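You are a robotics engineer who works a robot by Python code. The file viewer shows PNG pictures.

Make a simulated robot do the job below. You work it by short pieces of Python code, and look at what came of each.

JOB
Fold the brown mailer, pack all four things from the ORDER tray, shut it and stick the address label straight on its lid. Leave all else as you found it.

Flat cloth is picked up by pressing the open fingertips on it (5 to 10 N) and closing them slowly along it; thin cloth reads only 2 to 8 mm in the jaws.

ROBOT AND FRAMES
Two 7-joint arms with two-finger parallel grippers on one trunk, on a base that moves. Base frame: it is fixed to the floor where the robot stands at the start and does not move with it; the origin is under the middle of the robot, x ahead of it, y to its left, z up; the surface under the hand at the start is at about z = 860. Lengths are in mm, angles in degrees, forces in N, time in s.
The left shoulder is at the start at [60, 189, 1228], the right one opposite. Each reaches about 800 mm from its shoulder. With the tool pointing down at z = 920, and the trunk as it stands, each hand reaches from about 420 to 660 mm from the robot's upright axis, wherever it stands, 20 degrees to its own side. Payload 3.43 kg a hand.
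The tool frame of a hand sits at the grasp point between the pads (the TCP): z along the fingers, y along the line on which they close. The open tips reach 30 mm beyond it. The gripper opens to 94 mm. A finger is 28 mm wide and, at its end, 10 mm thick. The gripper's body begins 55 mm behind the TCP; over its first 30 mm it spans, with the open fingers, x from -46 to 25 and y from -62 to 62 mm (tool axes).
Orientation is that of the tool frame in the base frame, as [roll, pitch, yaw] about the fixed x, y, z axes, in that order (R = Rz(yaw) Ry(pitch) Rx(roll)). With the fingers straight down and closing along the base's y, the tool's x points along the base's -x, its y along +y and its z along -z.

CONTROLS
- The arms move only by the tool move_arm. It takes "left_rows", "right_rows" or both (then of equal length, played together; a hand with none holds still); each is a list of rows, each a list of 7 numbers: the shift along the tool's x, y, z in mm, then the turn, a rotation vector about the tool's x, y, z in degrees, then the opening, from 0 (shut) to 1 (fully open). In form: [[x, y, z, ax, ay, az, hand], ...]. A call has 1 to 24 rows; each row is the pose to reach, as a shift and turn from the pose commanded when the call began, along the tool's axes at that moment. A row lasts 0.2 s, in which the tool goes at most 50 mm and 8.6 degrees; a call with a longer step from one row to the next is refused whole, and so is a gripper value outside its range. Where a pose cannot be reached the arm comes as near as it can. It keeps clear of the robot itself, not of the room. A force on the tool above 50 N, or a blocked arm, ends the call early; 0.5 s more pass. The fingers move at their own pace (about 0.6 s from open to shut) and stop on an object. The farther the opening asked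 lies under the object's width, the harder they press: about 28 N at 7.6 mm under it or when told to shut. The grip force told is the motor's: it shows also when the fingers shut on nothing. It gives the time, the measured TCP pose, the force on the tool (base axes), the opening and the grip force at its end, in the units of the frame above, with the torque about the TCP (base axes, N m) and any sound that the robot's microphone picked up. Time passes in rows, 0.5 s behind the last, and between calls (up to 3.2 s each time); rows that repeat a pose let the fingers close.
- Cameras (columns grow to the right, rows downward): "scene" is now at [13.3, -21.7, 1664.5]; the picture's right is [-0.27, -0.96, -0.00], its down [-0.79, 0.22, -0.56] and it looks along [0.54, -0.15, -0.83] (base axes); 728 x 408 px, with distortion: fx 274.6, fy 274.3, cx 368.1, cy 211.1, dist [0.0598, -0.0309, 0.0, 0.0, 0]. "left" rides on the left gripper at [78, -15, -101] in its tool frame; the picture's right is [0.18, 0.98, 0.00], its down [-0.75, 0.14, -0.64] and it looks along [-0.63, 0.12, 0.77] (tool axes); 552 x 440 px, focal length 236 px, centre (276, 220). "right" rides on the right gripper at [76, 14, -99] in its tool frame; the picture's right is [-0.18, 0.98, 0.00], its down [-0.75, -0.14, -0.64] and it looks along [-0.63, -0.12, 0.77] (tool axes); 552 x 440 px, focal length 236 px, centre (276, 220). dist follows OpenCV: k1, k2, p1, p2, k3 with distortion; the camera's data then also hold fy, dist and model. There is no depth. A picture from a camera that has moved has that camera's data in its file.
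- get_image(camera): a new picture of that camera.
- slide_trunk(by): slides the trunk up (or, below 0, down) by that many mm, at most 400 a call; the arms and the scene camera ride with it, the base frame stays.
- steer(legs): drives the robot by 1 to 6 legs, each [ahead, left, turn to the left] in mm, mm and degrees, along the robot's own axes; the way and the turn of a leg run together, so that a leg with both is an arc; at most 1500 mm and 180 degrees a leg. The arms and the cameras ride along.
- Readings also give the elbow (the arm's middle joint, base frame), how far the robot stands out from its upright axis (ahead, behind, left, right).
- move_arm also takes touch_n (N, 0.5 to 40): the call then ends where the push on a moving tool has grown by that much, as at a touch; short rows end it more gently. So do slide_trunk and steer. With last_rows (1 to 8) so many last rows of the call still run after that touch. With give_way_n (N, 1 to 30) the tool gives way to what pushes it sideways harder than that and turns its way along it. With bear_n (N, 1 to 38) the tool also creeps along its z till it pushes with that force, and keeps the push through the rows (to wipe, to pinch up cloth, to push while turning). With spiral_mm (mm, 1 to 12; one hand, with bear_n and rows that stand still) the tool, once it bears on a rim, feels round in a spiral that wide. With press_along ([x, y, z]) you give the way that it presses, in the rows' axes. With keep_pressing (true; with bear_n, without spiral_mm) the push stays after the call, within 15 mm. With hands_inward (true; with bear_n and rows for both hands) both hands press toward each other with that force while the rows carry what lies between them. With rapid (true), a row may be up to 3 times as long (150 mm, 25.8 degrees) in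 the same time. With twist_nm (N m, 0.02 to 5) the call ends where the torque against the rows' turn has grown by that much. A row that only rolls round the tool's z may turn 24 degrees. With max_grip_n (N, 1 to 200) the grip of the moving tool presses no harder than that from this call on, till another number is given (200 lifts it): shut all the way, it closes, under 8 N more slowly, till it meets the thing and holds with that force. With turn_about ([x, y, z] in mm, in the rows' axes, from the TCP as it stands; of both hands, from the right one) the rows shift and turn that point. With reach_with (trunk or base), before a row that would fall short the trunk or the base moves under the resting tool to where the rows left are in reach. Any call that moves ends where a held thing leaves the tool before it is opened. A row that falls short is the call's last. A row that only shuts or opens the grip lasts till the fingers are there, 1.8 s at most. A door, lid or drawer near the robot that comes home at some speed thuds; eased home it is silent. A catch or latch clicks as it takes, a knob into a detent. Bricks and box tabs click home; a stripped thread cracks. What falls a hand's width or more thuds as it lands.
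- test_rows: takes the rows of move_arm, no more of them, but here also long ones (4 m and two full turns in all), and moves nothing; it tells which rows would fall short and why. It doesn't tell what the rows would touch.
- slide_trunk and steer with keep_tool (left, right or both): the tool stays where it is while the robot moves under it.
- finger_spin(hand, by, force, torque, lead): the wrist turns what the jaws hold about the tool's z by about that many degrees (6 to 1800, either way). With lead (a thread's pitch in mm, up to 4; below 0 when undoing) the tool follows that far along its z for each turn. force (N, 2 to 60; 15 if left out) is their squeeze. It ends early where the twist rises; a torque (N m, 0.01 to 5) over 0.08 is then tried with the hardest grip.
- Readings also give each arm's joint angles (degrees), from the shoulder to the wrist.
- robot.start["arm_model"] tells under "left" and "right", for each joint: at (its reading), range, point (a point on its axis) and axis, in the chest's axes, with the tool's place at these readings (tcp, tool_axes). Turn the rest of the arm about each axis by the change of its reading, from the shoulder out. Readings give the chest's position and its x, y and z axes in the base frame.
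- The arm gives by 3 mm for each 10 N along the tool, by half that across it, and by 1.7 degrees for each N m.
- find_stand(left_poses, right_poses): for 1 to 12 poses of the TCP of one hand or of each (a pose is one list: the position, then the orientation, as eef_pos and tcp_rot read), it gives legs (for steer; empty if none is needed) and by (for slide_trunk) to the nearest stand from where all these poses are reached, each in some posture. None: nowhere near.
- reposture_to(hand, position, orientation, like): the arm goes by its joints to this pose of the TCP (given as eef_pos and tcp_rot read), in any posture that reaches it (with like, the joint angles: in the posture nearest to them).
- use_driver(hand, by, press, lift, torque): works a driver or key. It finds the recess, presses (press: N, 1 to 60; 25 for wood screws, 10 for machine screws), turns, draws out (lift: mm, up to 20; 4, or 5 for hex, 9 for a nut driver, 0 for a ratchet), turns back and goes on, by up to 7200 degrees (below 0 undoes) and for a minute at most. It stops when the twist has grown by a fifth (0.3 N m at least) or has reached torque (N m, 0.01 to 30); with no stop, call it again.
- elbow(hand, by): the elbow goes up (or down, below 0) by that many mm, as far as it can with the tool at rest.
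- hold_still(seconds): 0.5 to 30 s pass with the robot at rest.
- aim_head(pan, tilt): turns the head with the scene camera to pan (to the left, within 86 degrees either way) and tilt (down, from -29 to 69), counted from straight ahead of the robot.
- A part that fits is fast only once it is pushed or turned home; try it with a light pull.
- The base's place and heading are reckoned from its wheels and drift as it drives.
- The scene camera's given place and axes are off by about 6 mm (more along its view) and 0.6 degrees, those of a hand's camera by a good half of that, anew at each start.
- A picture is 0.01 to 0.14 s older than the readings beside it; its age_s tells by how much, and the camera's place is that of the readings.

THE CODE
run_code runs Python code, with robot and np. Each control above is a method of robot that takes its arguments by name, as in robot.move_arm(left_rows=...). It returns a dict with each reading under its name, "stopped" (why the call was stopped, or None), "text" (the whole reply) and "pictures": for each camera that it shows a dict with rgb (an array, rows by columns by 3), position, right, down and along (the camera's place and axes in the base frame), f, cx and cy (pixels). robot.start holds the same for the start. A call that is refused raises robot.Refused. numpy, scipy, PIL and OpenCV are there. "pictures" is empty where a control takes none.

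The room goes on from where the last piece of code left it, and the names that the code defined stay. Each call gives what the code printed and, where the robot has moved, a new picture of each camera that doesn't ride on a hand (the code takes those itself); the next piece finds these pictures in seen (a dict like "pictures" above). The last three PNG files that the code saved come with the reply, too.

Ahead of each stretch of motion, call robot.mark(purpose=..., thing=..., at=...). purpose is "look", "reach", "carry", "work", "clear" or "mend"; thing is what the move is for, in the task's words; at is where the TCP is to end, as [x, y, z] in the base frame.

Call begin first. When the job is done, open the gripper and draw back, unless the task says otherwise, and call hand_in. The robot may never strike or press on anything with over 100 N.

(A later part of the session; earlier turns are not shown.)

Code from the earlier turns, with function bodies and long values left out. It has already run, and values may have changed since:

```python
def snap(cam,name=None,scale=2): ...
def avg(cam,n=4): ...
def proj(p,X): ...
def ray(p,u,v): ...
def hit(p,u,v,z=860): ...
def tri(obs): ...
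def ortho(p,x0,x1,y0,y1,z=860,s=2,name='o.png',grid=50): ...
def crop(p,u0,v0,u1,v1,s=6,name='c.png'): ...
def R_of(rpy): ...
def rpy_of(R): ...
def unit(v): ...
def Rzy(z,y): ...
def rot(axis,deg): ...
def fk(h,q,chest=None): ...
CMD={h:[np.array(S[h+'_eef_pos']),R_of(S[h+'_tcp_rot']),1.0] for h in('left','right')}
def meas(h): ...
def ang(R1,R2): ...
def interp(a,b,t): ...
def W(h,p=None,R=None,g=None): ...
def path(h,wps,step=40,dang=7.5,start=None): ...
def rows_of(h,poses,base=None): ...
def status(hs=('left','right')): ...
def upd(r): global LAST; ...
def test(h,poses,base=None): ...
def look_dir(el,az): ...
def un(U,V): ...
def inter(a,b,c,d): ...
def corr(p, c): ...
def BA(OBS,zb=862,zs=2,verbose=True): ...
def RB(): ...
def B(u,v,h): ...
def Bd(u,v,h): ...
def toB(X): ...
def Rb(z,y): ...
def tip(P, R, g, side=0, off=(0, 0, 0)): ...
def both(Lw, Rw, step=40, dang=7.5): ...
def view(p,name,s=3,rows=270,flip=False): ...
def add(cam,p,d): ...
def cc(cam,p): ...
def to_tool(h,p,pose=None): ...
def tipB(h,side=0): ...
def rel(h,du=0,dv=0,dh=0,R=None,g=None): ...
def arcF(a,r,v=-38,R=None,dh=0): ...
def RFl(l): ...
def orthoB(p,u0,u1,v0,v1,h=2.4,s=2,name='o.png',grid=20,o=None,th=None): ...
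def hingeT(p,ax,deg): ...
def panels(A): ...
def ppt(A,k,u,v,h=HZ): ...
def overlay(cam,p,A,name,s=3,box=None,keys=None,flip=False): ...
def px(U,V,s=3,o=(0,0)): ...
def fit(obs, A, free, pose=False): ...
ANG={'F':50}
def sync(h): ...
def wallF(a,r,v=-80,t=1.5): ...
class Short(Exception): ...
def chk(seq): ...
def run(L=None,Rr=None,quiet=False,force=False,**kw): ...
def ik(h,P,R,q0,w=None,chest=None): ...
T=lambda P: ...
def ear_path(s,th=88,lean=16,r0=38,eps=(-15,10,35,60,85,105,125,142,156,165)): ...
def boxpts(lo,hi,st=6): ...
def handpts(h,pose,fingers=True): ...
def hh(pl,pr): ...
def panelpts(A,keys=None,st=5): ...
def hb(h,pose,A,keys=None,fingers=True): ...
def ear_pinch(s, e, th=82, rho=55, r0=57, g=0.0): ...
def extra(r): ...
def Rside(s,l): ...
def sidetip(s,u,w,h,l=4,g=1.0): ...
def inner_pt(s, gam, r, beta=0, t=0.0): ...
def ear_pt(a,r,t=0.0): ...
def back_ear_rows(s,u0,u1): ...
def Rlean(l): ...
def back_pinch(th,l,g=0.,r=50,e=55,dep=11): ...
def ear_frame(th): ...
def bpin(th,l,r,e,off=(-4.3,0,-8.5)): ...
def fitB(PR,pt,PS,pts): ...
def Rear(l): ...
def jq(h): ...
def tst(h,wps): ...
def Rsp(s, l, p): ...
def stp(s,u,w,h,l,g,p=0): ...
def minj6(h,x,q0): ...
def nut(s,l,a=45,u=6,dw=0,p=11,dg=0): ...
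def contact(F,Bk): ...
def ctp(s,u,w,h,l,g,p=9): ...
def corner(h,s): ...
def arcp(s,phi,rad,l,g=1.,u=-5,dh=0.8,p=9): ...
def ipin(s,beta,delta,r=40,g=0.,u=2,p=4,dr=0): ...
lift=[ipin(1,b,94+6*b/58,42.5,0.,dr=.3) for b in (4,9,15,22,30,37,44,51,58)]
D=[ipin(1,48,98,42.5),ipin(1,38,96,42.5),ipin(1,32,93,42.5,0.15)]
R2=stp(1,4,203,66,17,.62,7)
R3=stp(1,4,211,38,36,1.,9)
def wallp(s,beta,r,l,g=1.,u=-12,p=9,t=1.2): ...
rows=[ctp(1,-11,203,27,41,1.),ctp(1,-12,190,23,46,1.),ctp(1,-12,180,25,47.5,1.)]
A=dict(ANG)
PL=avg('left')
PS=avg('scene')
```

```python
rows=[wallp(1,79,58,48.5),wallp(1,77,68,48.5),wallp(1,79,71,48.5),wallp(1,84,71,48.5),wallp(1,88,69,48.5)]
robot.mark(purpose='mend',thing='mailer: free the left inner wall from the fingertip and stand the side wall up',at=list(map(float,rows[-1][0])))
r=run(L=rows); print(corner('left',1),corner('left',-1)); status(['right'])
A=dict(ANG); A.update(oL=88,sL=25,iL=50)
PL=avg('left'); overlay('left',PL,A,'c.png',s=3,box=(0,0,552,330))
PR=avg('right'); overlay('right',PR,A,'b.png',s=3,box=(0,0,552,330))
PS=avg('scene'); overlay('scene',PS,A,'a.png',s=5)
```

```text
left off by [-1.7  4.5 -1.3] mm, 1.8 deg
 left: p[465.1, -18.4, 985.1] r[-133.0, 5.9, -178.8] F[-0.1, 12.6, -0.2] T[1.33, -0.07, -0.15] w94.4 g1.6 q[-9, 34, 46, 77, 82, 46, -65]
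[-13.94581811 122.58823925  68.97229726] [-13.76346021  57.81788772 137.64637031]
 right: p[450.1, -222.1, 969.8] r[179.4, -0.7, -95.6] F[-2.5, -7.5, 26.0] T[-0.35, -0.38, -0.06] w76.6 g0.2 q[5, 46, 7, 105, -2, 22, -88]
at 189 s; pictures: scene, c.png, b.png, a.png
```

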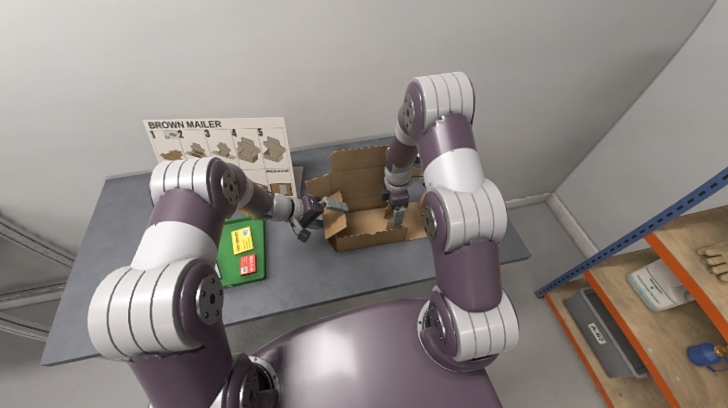

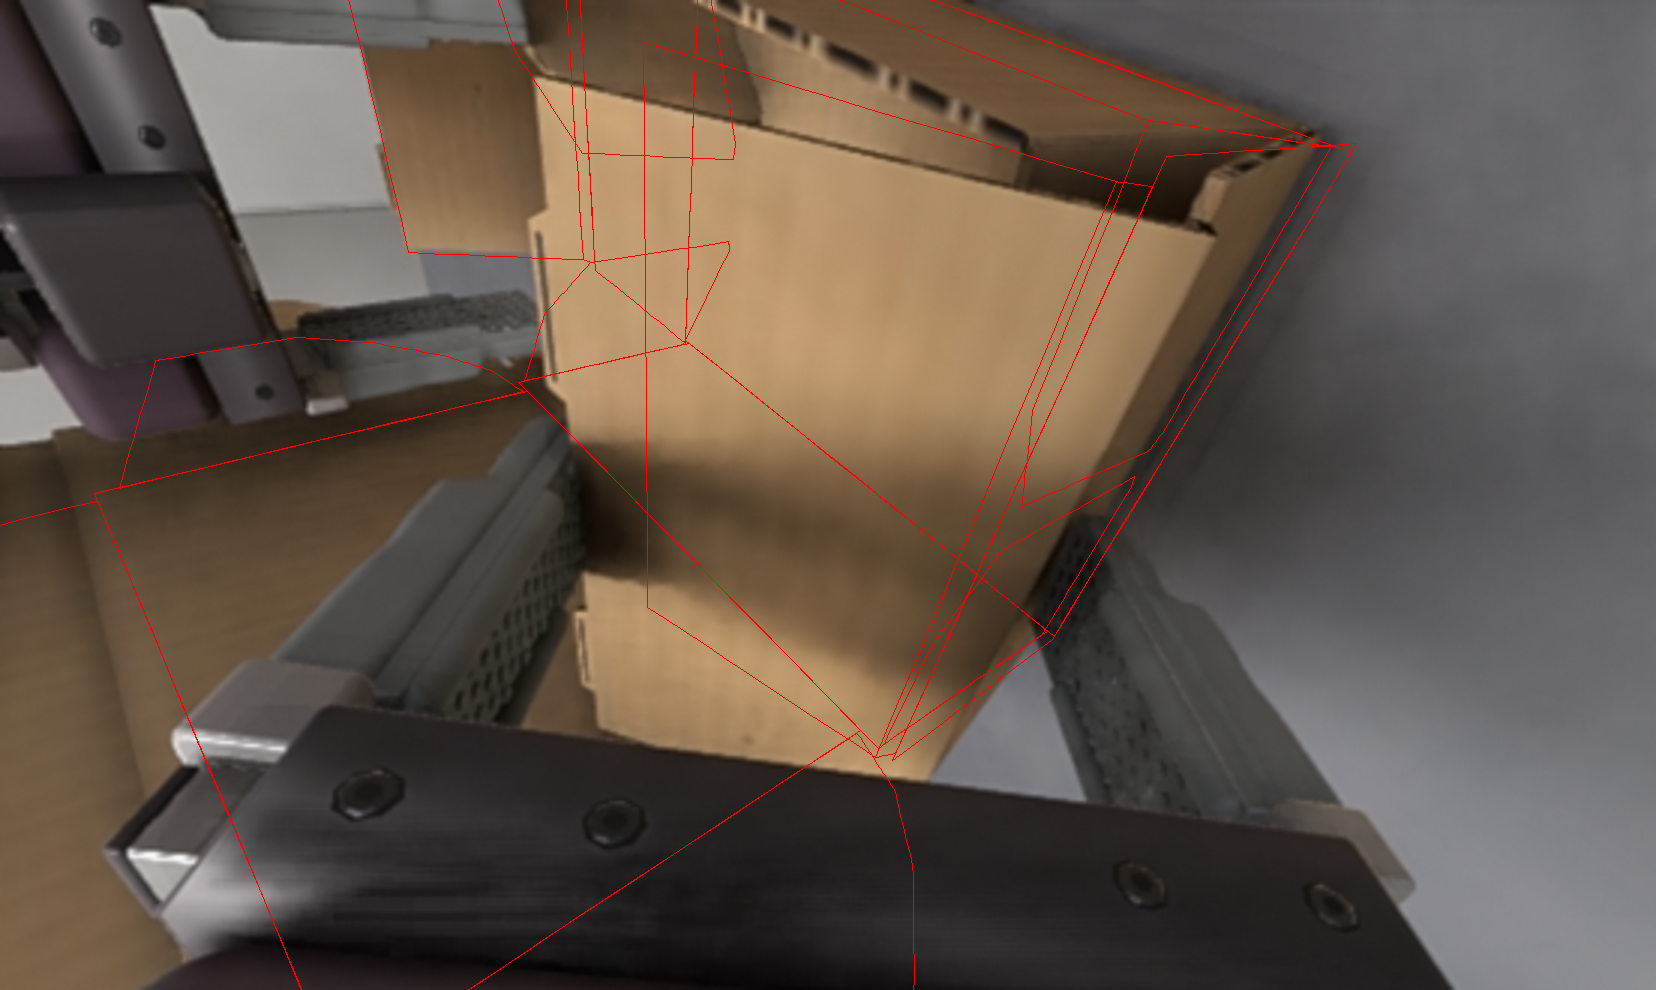

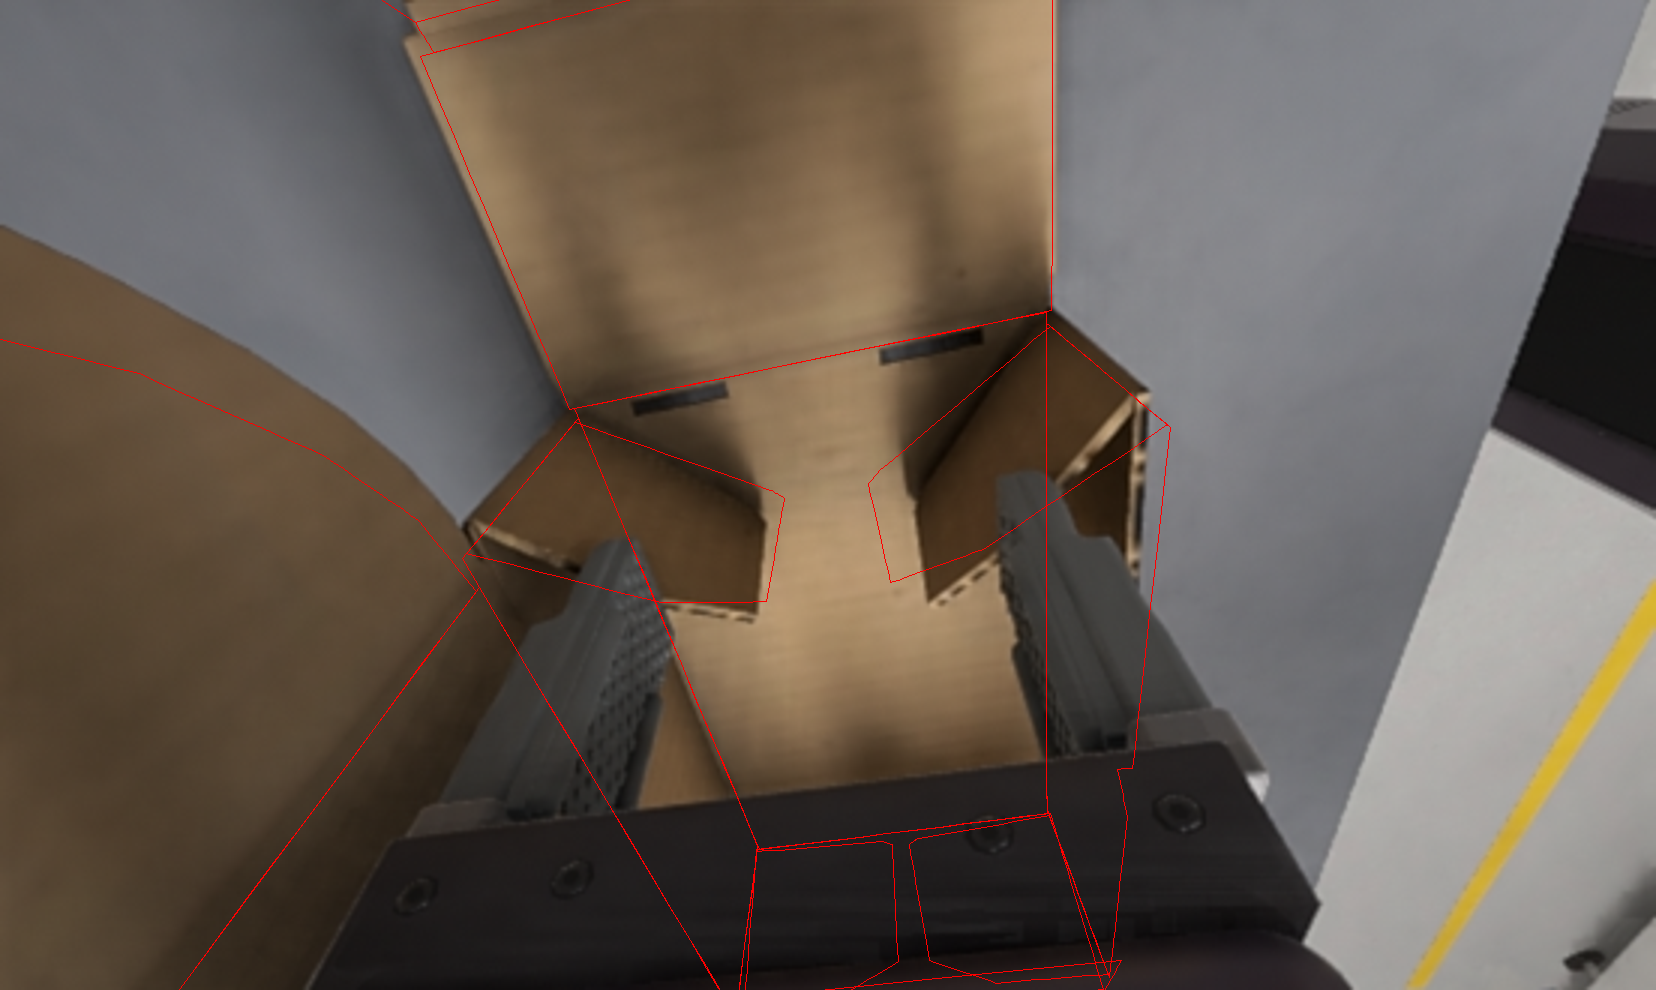

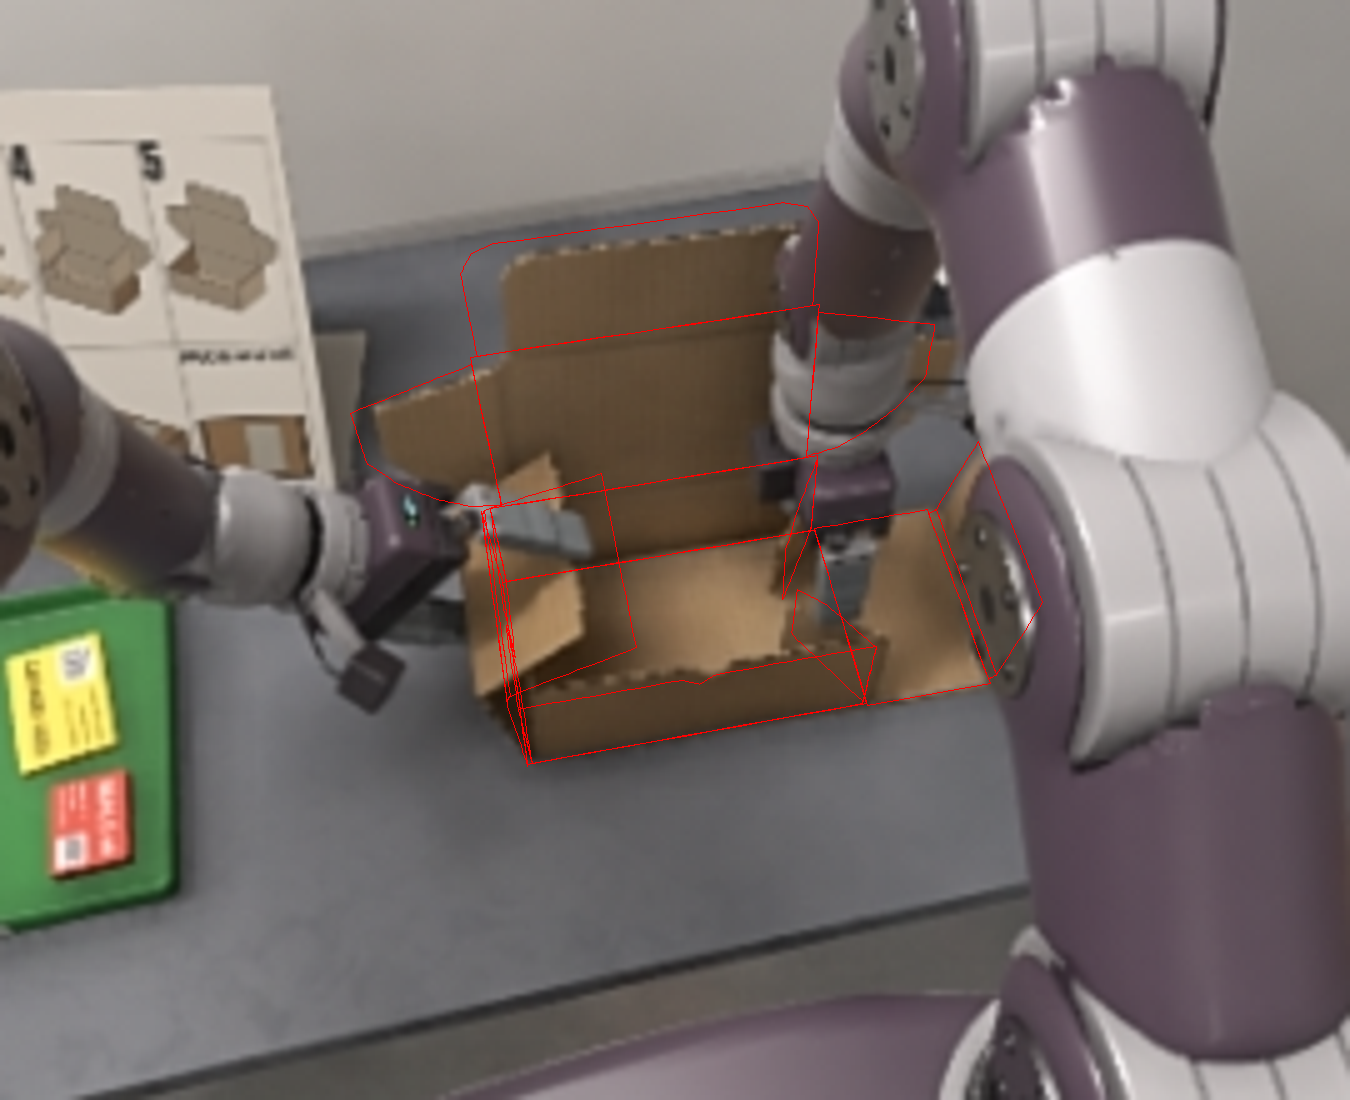

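```python
def wallp2(s,beta,r,l,dw=-1.5,**k):
    x=wallp(s,beta,r,l,**k); x[0]=x[0]+Bd(0,s*dw,0); return x
rows=[wallp2(1,80,62,48),wallp2(1,73,58.5,47.5),wallp2(1,68,58.5,47),wallp2(1,65,63,47),wallp2(1,65,69,47.5),wallp2(1,68,73,48)]
r=run(L=rows); print(corner('left',1),corner('left',-1)); status(['right'])
A=dict(ANG); A.update(oL=68,sL=25,iL=50)
PL=avg('left'); overlay('left',PL,A,'c.png',s=3,box=(0,0,552,330))
PR=avg('right'); overlay('right',PR,A,'b.png',s=3,box=(0,0,552,330))
PS=avg('scene'); overlay('scene',PS,A,'a.png',s=5)
```

```text
left: p[468.6, -0.6, 986.1] r[-130.9, 5.9, -178.3] F[0.1, 0.9, -1.4] T[0.02, -0.01, -0.03] w93.8 g0.8 q[-5, 35, 46, 76, 81, 49, -67]
[-11.89031188 138.35145269  69.86098346] [-11.69143211  76.50617975 140.3844736 ]
 right: p[451.4, -220.9, 968.2] r[179.6, -0.2, -95.4] F[-1.5, 2.9, 25.7] T[-0.04, -0.39, 0.06] w75.7 g0.1 q[5, 46, 7, 105, 0, 22, -89]
at 190 s; pictures: scene, c.png, b.png, a.png
```

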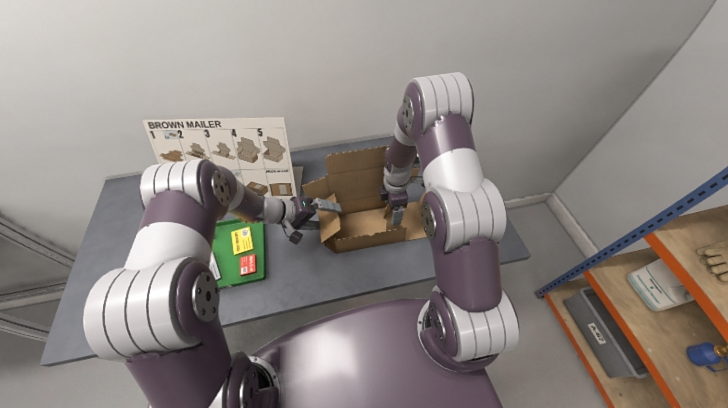

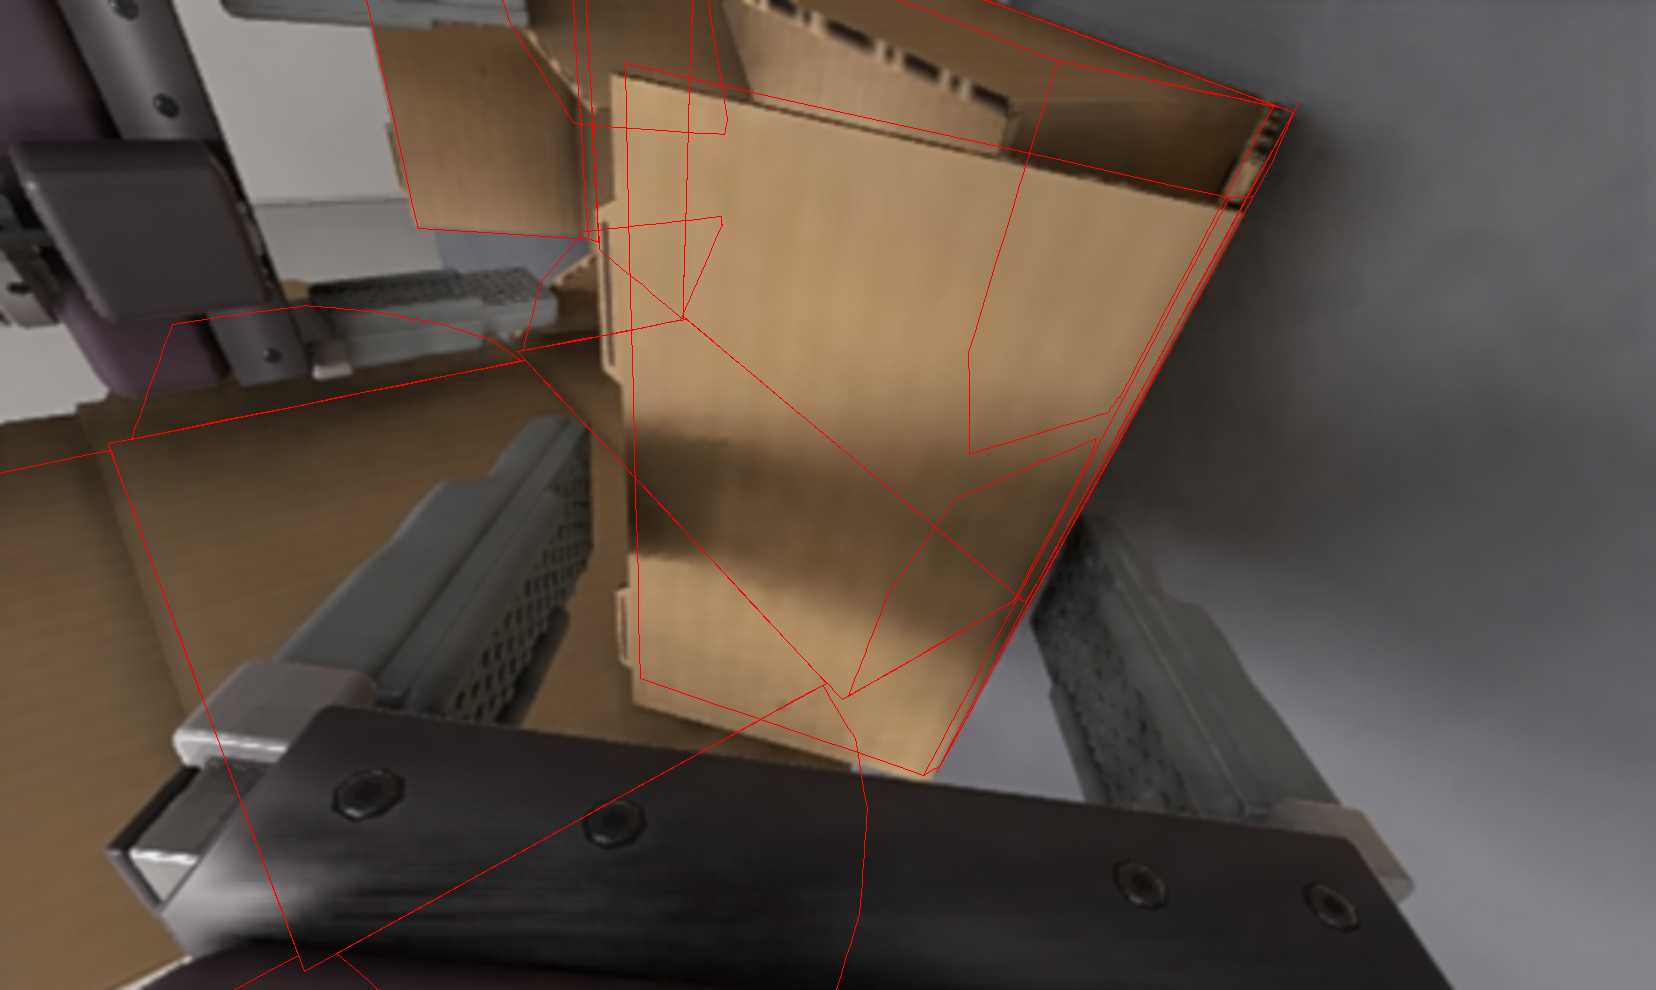

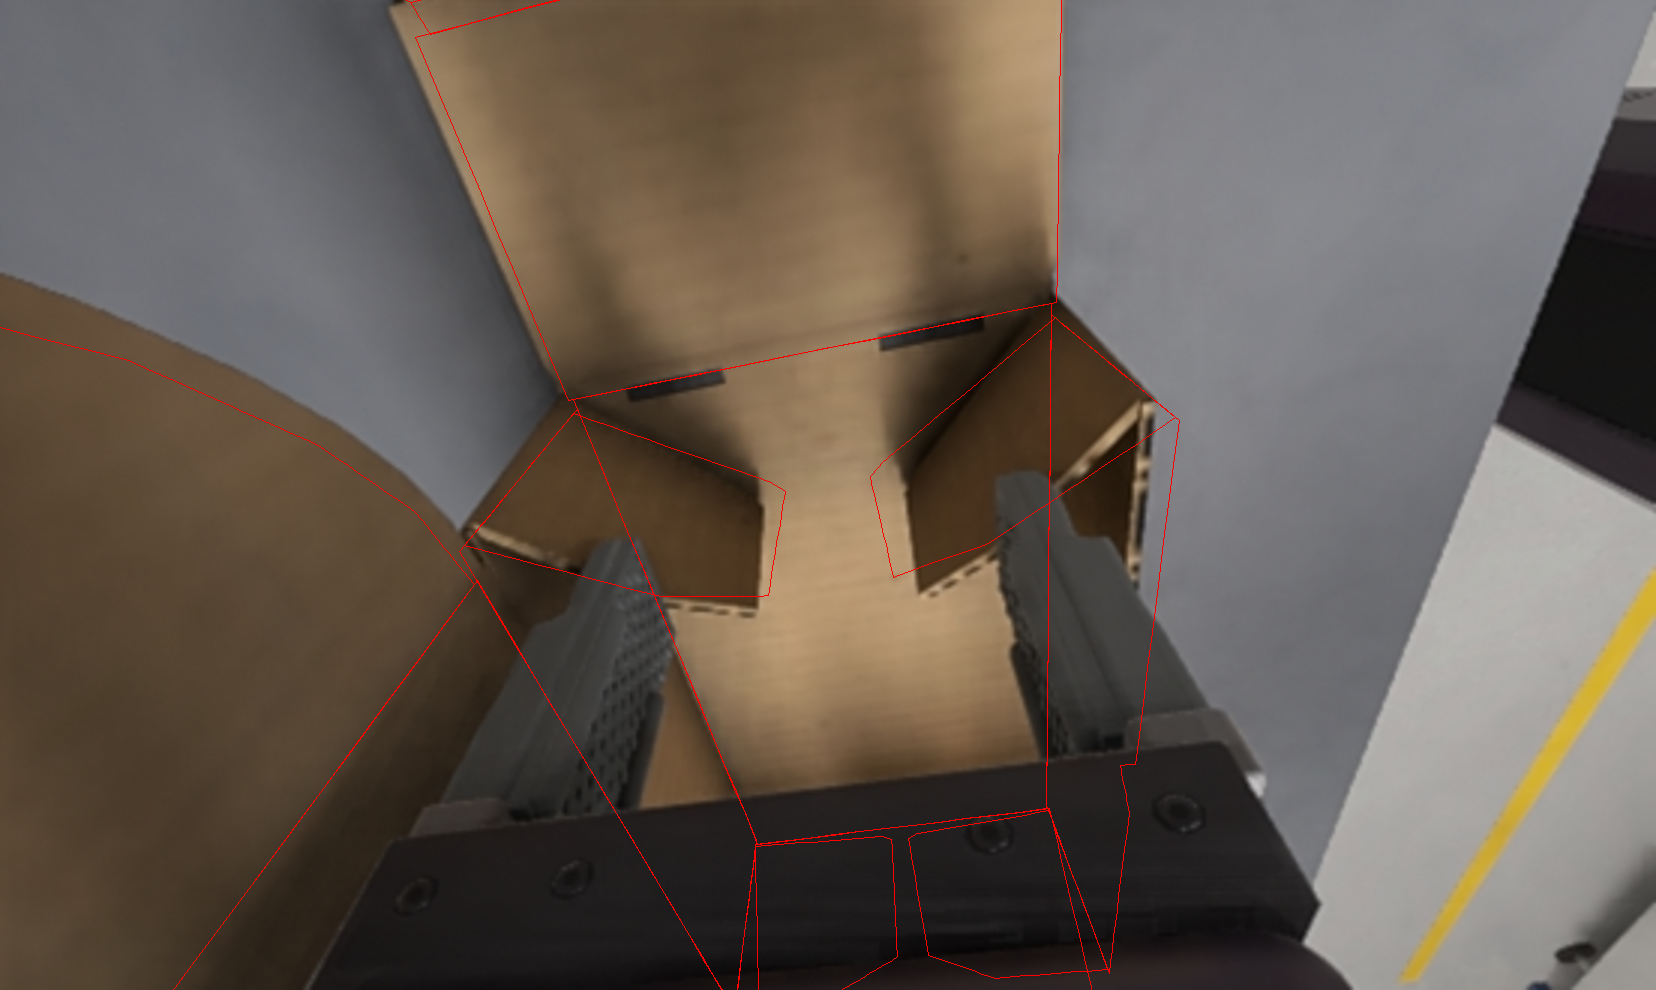

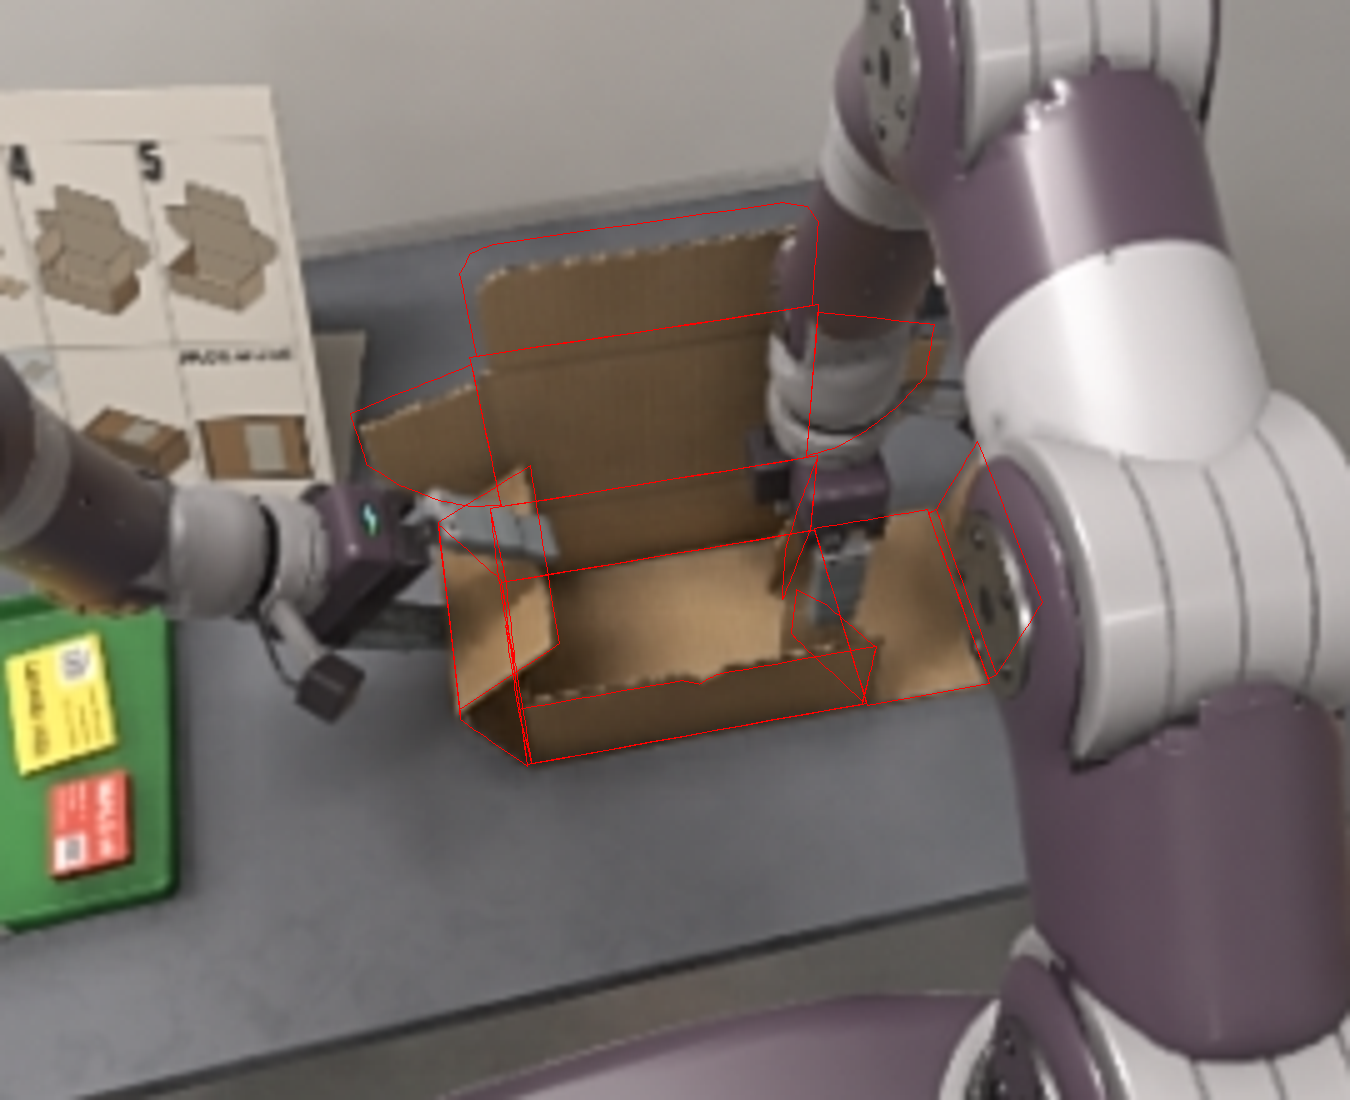

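```python
obs=[('right',PR,'base',(52,-106.7,2.4),px(628,396)),('right',PR,'base',(23,-106.7,2.4),px(724,377)),('right',PR,'base',(-23,-106.7,2.4),px(880,343)),('right',PR,'base',(-52,-106.7,2.4),px(984,322)),
('right',PR,'oR',(72.5,-196.3,2.4),px(390,8)),('right',PR,'F',(-153.4,-109.5),px(1149,404)),('right',PR,'B',(154.4,-109.5),px(467,528)),('right',PR,'eFR',(-135.4,-176.8),px(923,595)),('right',PR,'eBR',(135.4,-176.8),px(757,612)),
('left',PL,'F',(-153.4,109.5),px(1012,107)),('left',PL,'oL',(-72.5,112.5),px(1288,108)),('left',PL,'iL',(-65,283.2,0),px(614,77)),('left',PL,'iL',(65,283.2,0),px(634,705)),('left',PL,'iL',(-69,202.5,0),px(1245,212))]
A=fit(obs,A,['F','B','eFR','eBR','oL','iL'],pose=True)
overlay('left',PL,A,'c.png',s=3,box=(0,0,552,330)); overlay('right',PR,A,'b.png',s=3,box=(0,0,552,330)); overlay('scene',PS,A,'a.png',s=5)
print(tipB('right',1),tipB('right',-1),corner('left',1))
```

```text
{'F': 91.3, 'B': 91.3, 'eFR': 136.8, 'eBR': 132.4, 'oL': 64.5, 'iL': 47.9} pose [ 459.5 -136.1  860. ] -5.28 res [ 1.3 -0.8  0.5 -0.7  0.1  0.4 -0.7  0.6  3.5  1.3 -0.6  0.1  0.2  0.7
 -0.4  0.7 -0.1 -0.1  0.  -0.5 -3.7 -2.5  0.8  2.4  0.8 -0.1 -1.3 -1.2]
[-38.31357204 -85.16436177  78.46515294] [ 37.38441315 -85.32482805  77.93667475] [-12.57795256 142.77582506  69.86098346]
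at 190 s; pictures: c.png, b.png, a.png
```

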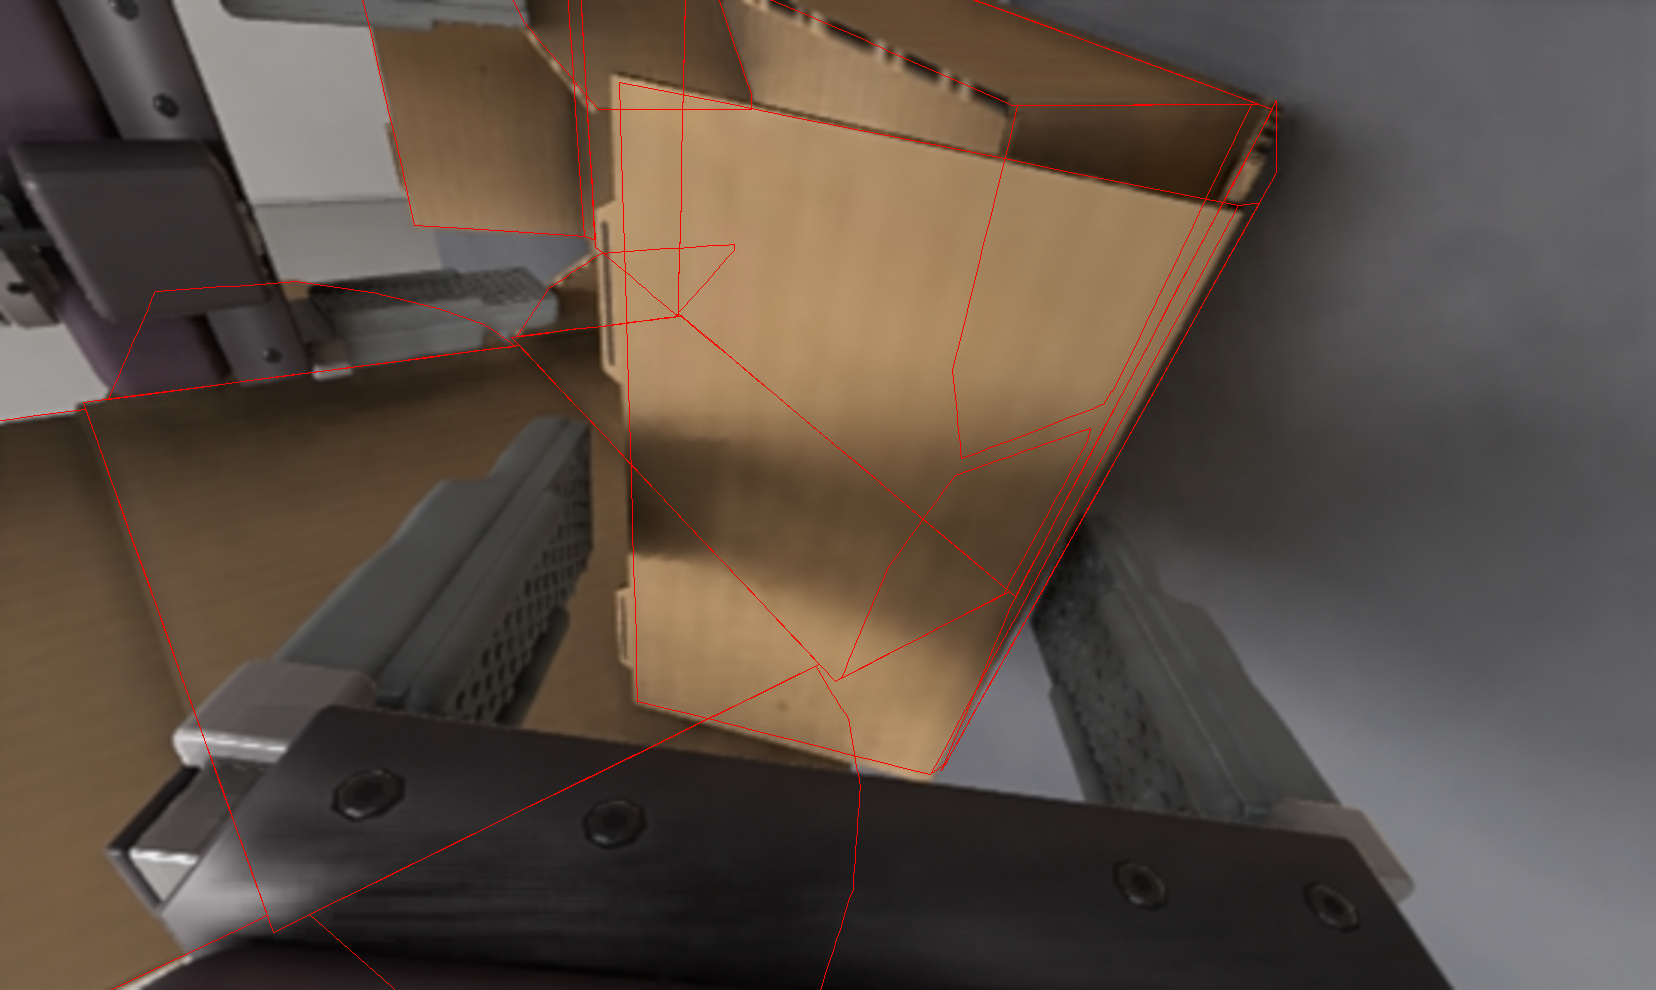

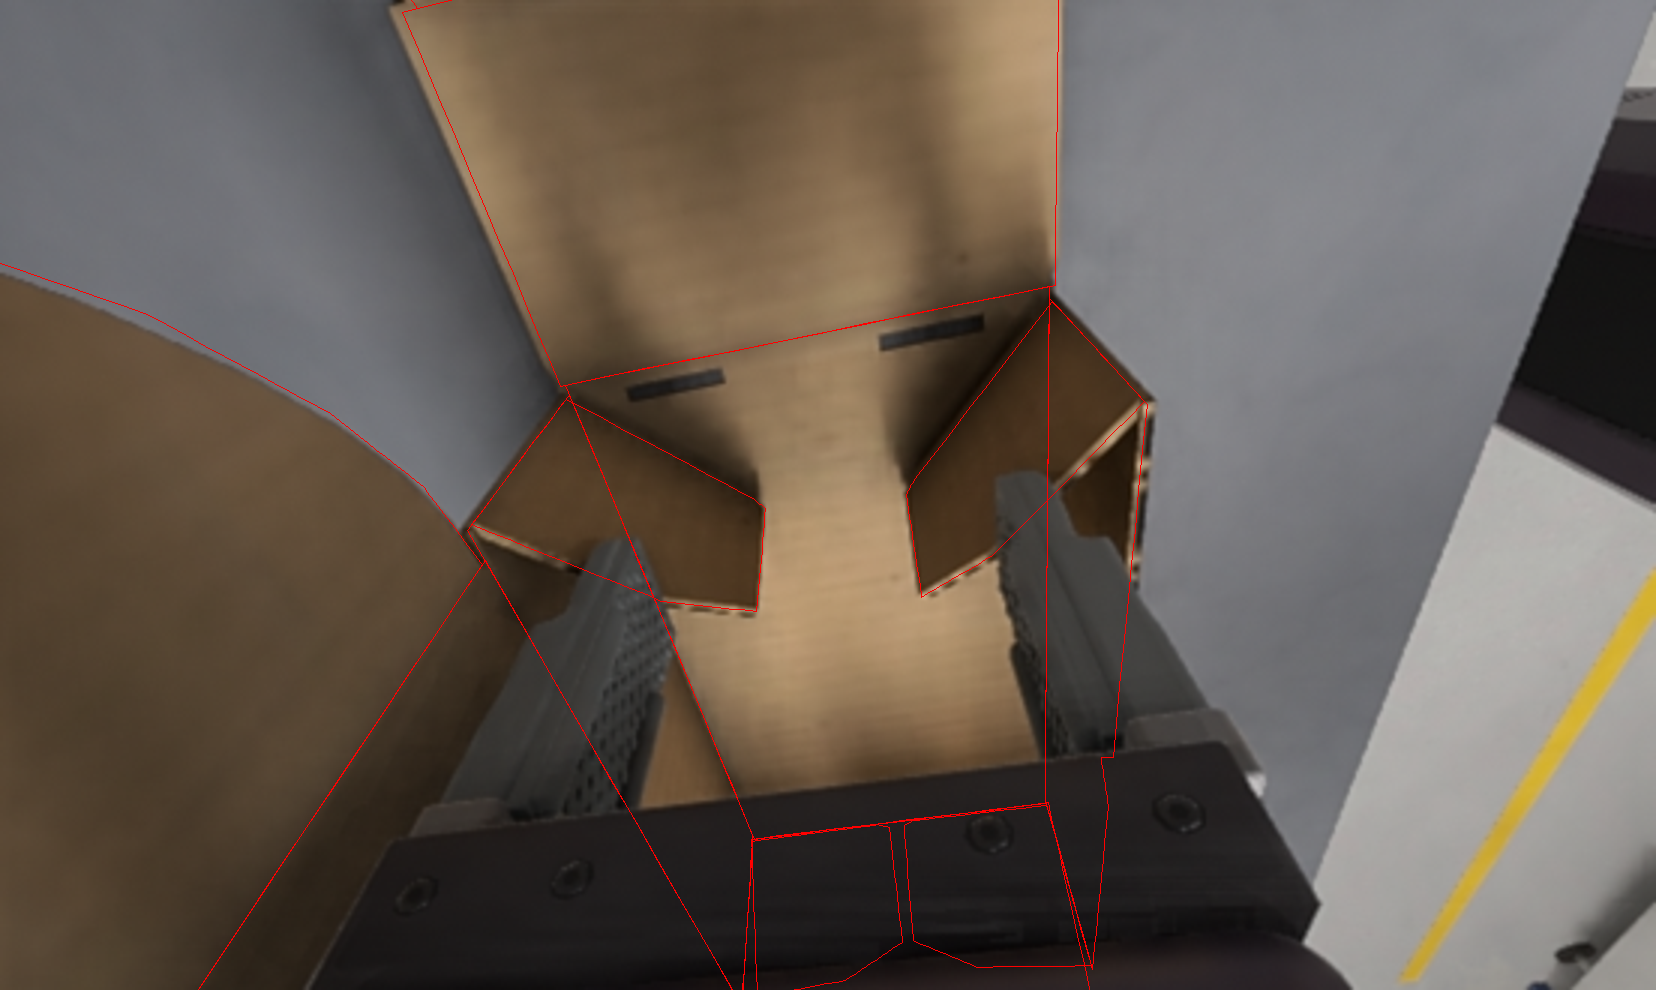

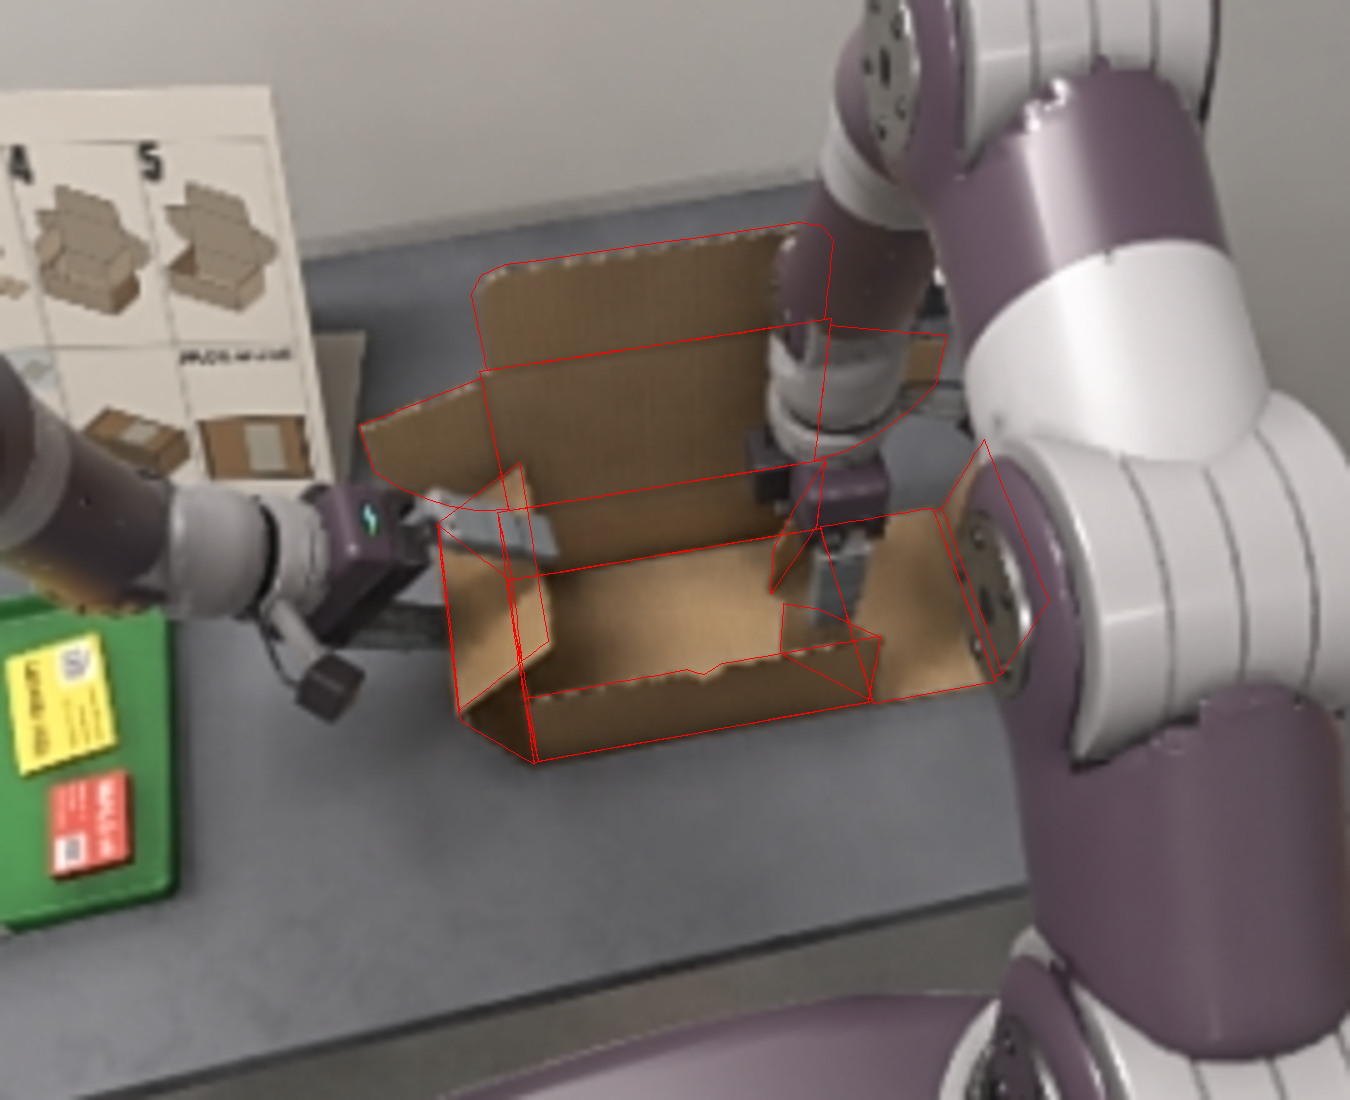

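```python
ANG.update(F=91.3,B=91.3,eFR=136.8,eBR=132.4)
P0r,R0r,g0=CMD['right']
rows=[[P0r+Bd(0,dv,dh),R0r,g0] for dv,dh in((0,3),(-1.5,3.6),(-3.5,4),(-6,4.5),(-8,5),(-8,5),(-8,5))]
robot.mark(purpose='mend',thing='mailer: bring front and back walls back to upright',at=list(map(float,rows[-1][0])))
r=run(Rr=rows,bear_n=17,keep_pressing=True)
print(tipB('right',1),tipB('right',-1))
A.update(F=87.5,B=87.5,eFR=121,eBR=119)
PR=avg('right'); overlay('right',PR,A,'b.png',s=3,box=(0,0,552,330))
```

```text
right: p[449.4, -228.1, 971.3] r[179.0, -0.1, -95.2] F[-1.2, 4.7, 17.2] T[0.06, -0.28, 0.15] w75.7 g0.1 q[6, 45, 7, 105, 0, 23, -91]
[-39.9515772  -92.59854117  81.96518741] [ 35.73682287 -92.4952458   80.64404225]
at 192 s; pictures: scene, b.png
```

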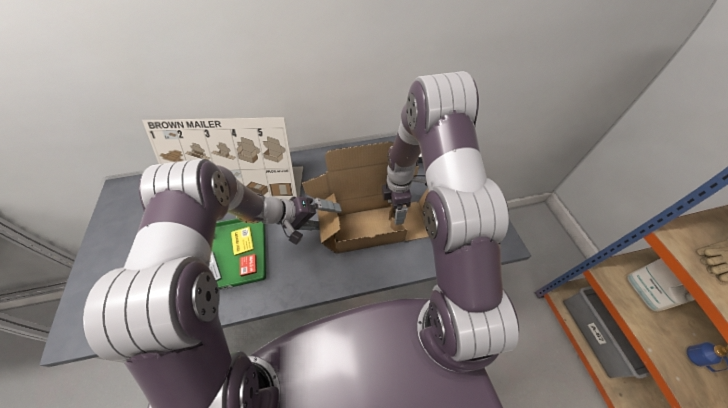

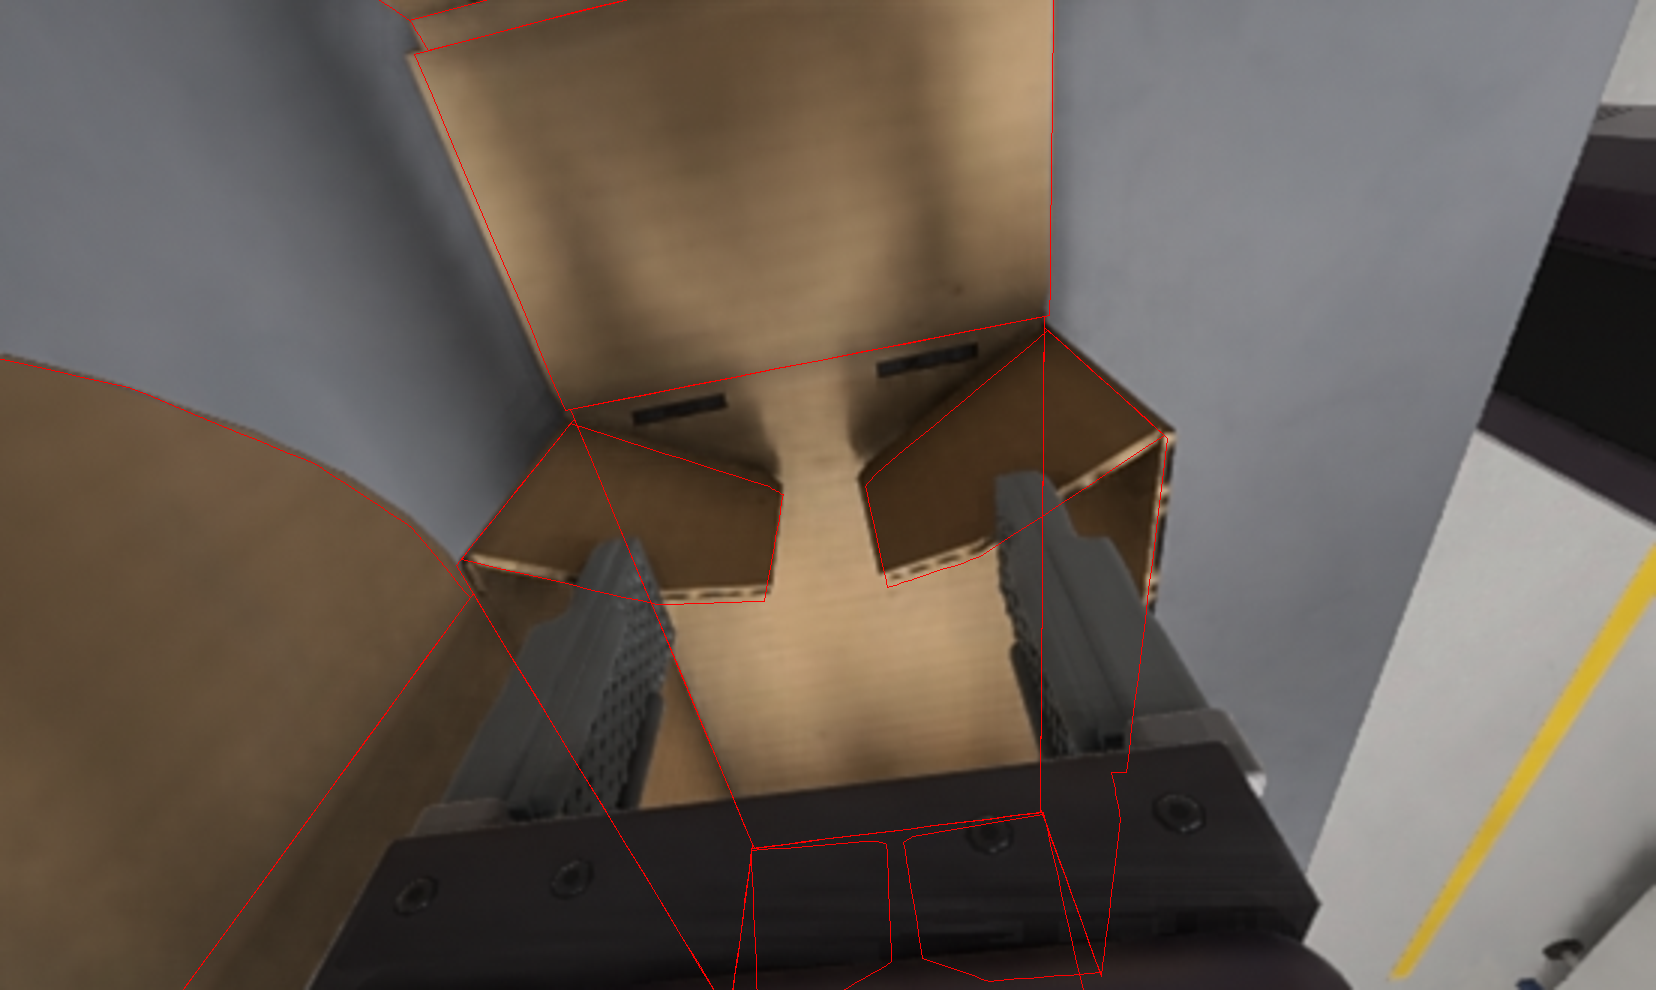

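```python
ANG.update(F=86.8,B=87.7,eFR=118,eBR=117)
def nutc(s,l,a=45,dw=0.,u=-12,p=9,extra=0.):
    wd=2*a*np.sin(np.radians(l))+8.6*np.cos(np.radians(l))+extra
    return ctp(s,u,113.9+dw,85-a,l,min(1,wd/94),p)
def lagg(rows,g0):
    gs=[g0]+[x[2] for x in rows]; out=[[x[0],x[1],g] for x,g in zip(rows+[rows[-1]],gs)]; return out
up=[wallp(1,72,74,48.5),wallp(1,80,74,48.5),wallp(1,86,72,48.5),wallp(1,88.5,64,48)]
roll=[ctp(1,-12,114.3,54,46,.92),ctp(1,-12,114,46,45,.84)]+[nutc(1,l) for l in (44,39,34,29.5,25,21,17,13,9)]
rows=up+lagg(roll,1.)
print([round(x[2]*94) for x in rows])
robot.mark(purpose='work',thing='mailer: roll the left inner wall in',at=list(map(float,rows[-1][0])))
r=run(L=rows); print(corner('left',1),corner('left',-1)); status(['right'])
ANG.update(eFL=90,eBL=90); A=dict(ANG); A.update(oL=90,sL=75,iL=87)
PL=avg('left'); overlay('left',PL,A,'c.png',s=3,box=(0,0,552,330))
PS=avg('scene'); overlay('scene',PS,A,'a.png',s=5)
```

```text
[94, 94, 94, 94, 94, 86, 79, 69, 63, 57, 52, 46, 40, 35, 29, 23]
 left: p[467.3, -30.7, 934.7] r[-170.1, 8.8, 176.3] F[0.6, -2.5, 3.5] T[0.0, 0.03, 0.07] w24.3 g7.5 q[-26, 51, 12, 93, 28, 12, -5]
[-11.10372611 112.27643513  41.28846006] [-11.08262459  88.32975649  45.41715682]
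 right: p[449.5, -230.1, 971.0] r[179.0, 0.0, -95.4] F[-0.2, 2.7, 17.8] T[0.01, -0.19, 0.06] w75.8 g0.1 q[6, 45, 7, 105, 0, 23, -90]
at 196 s; pictures: scene, c.png, a.png
```

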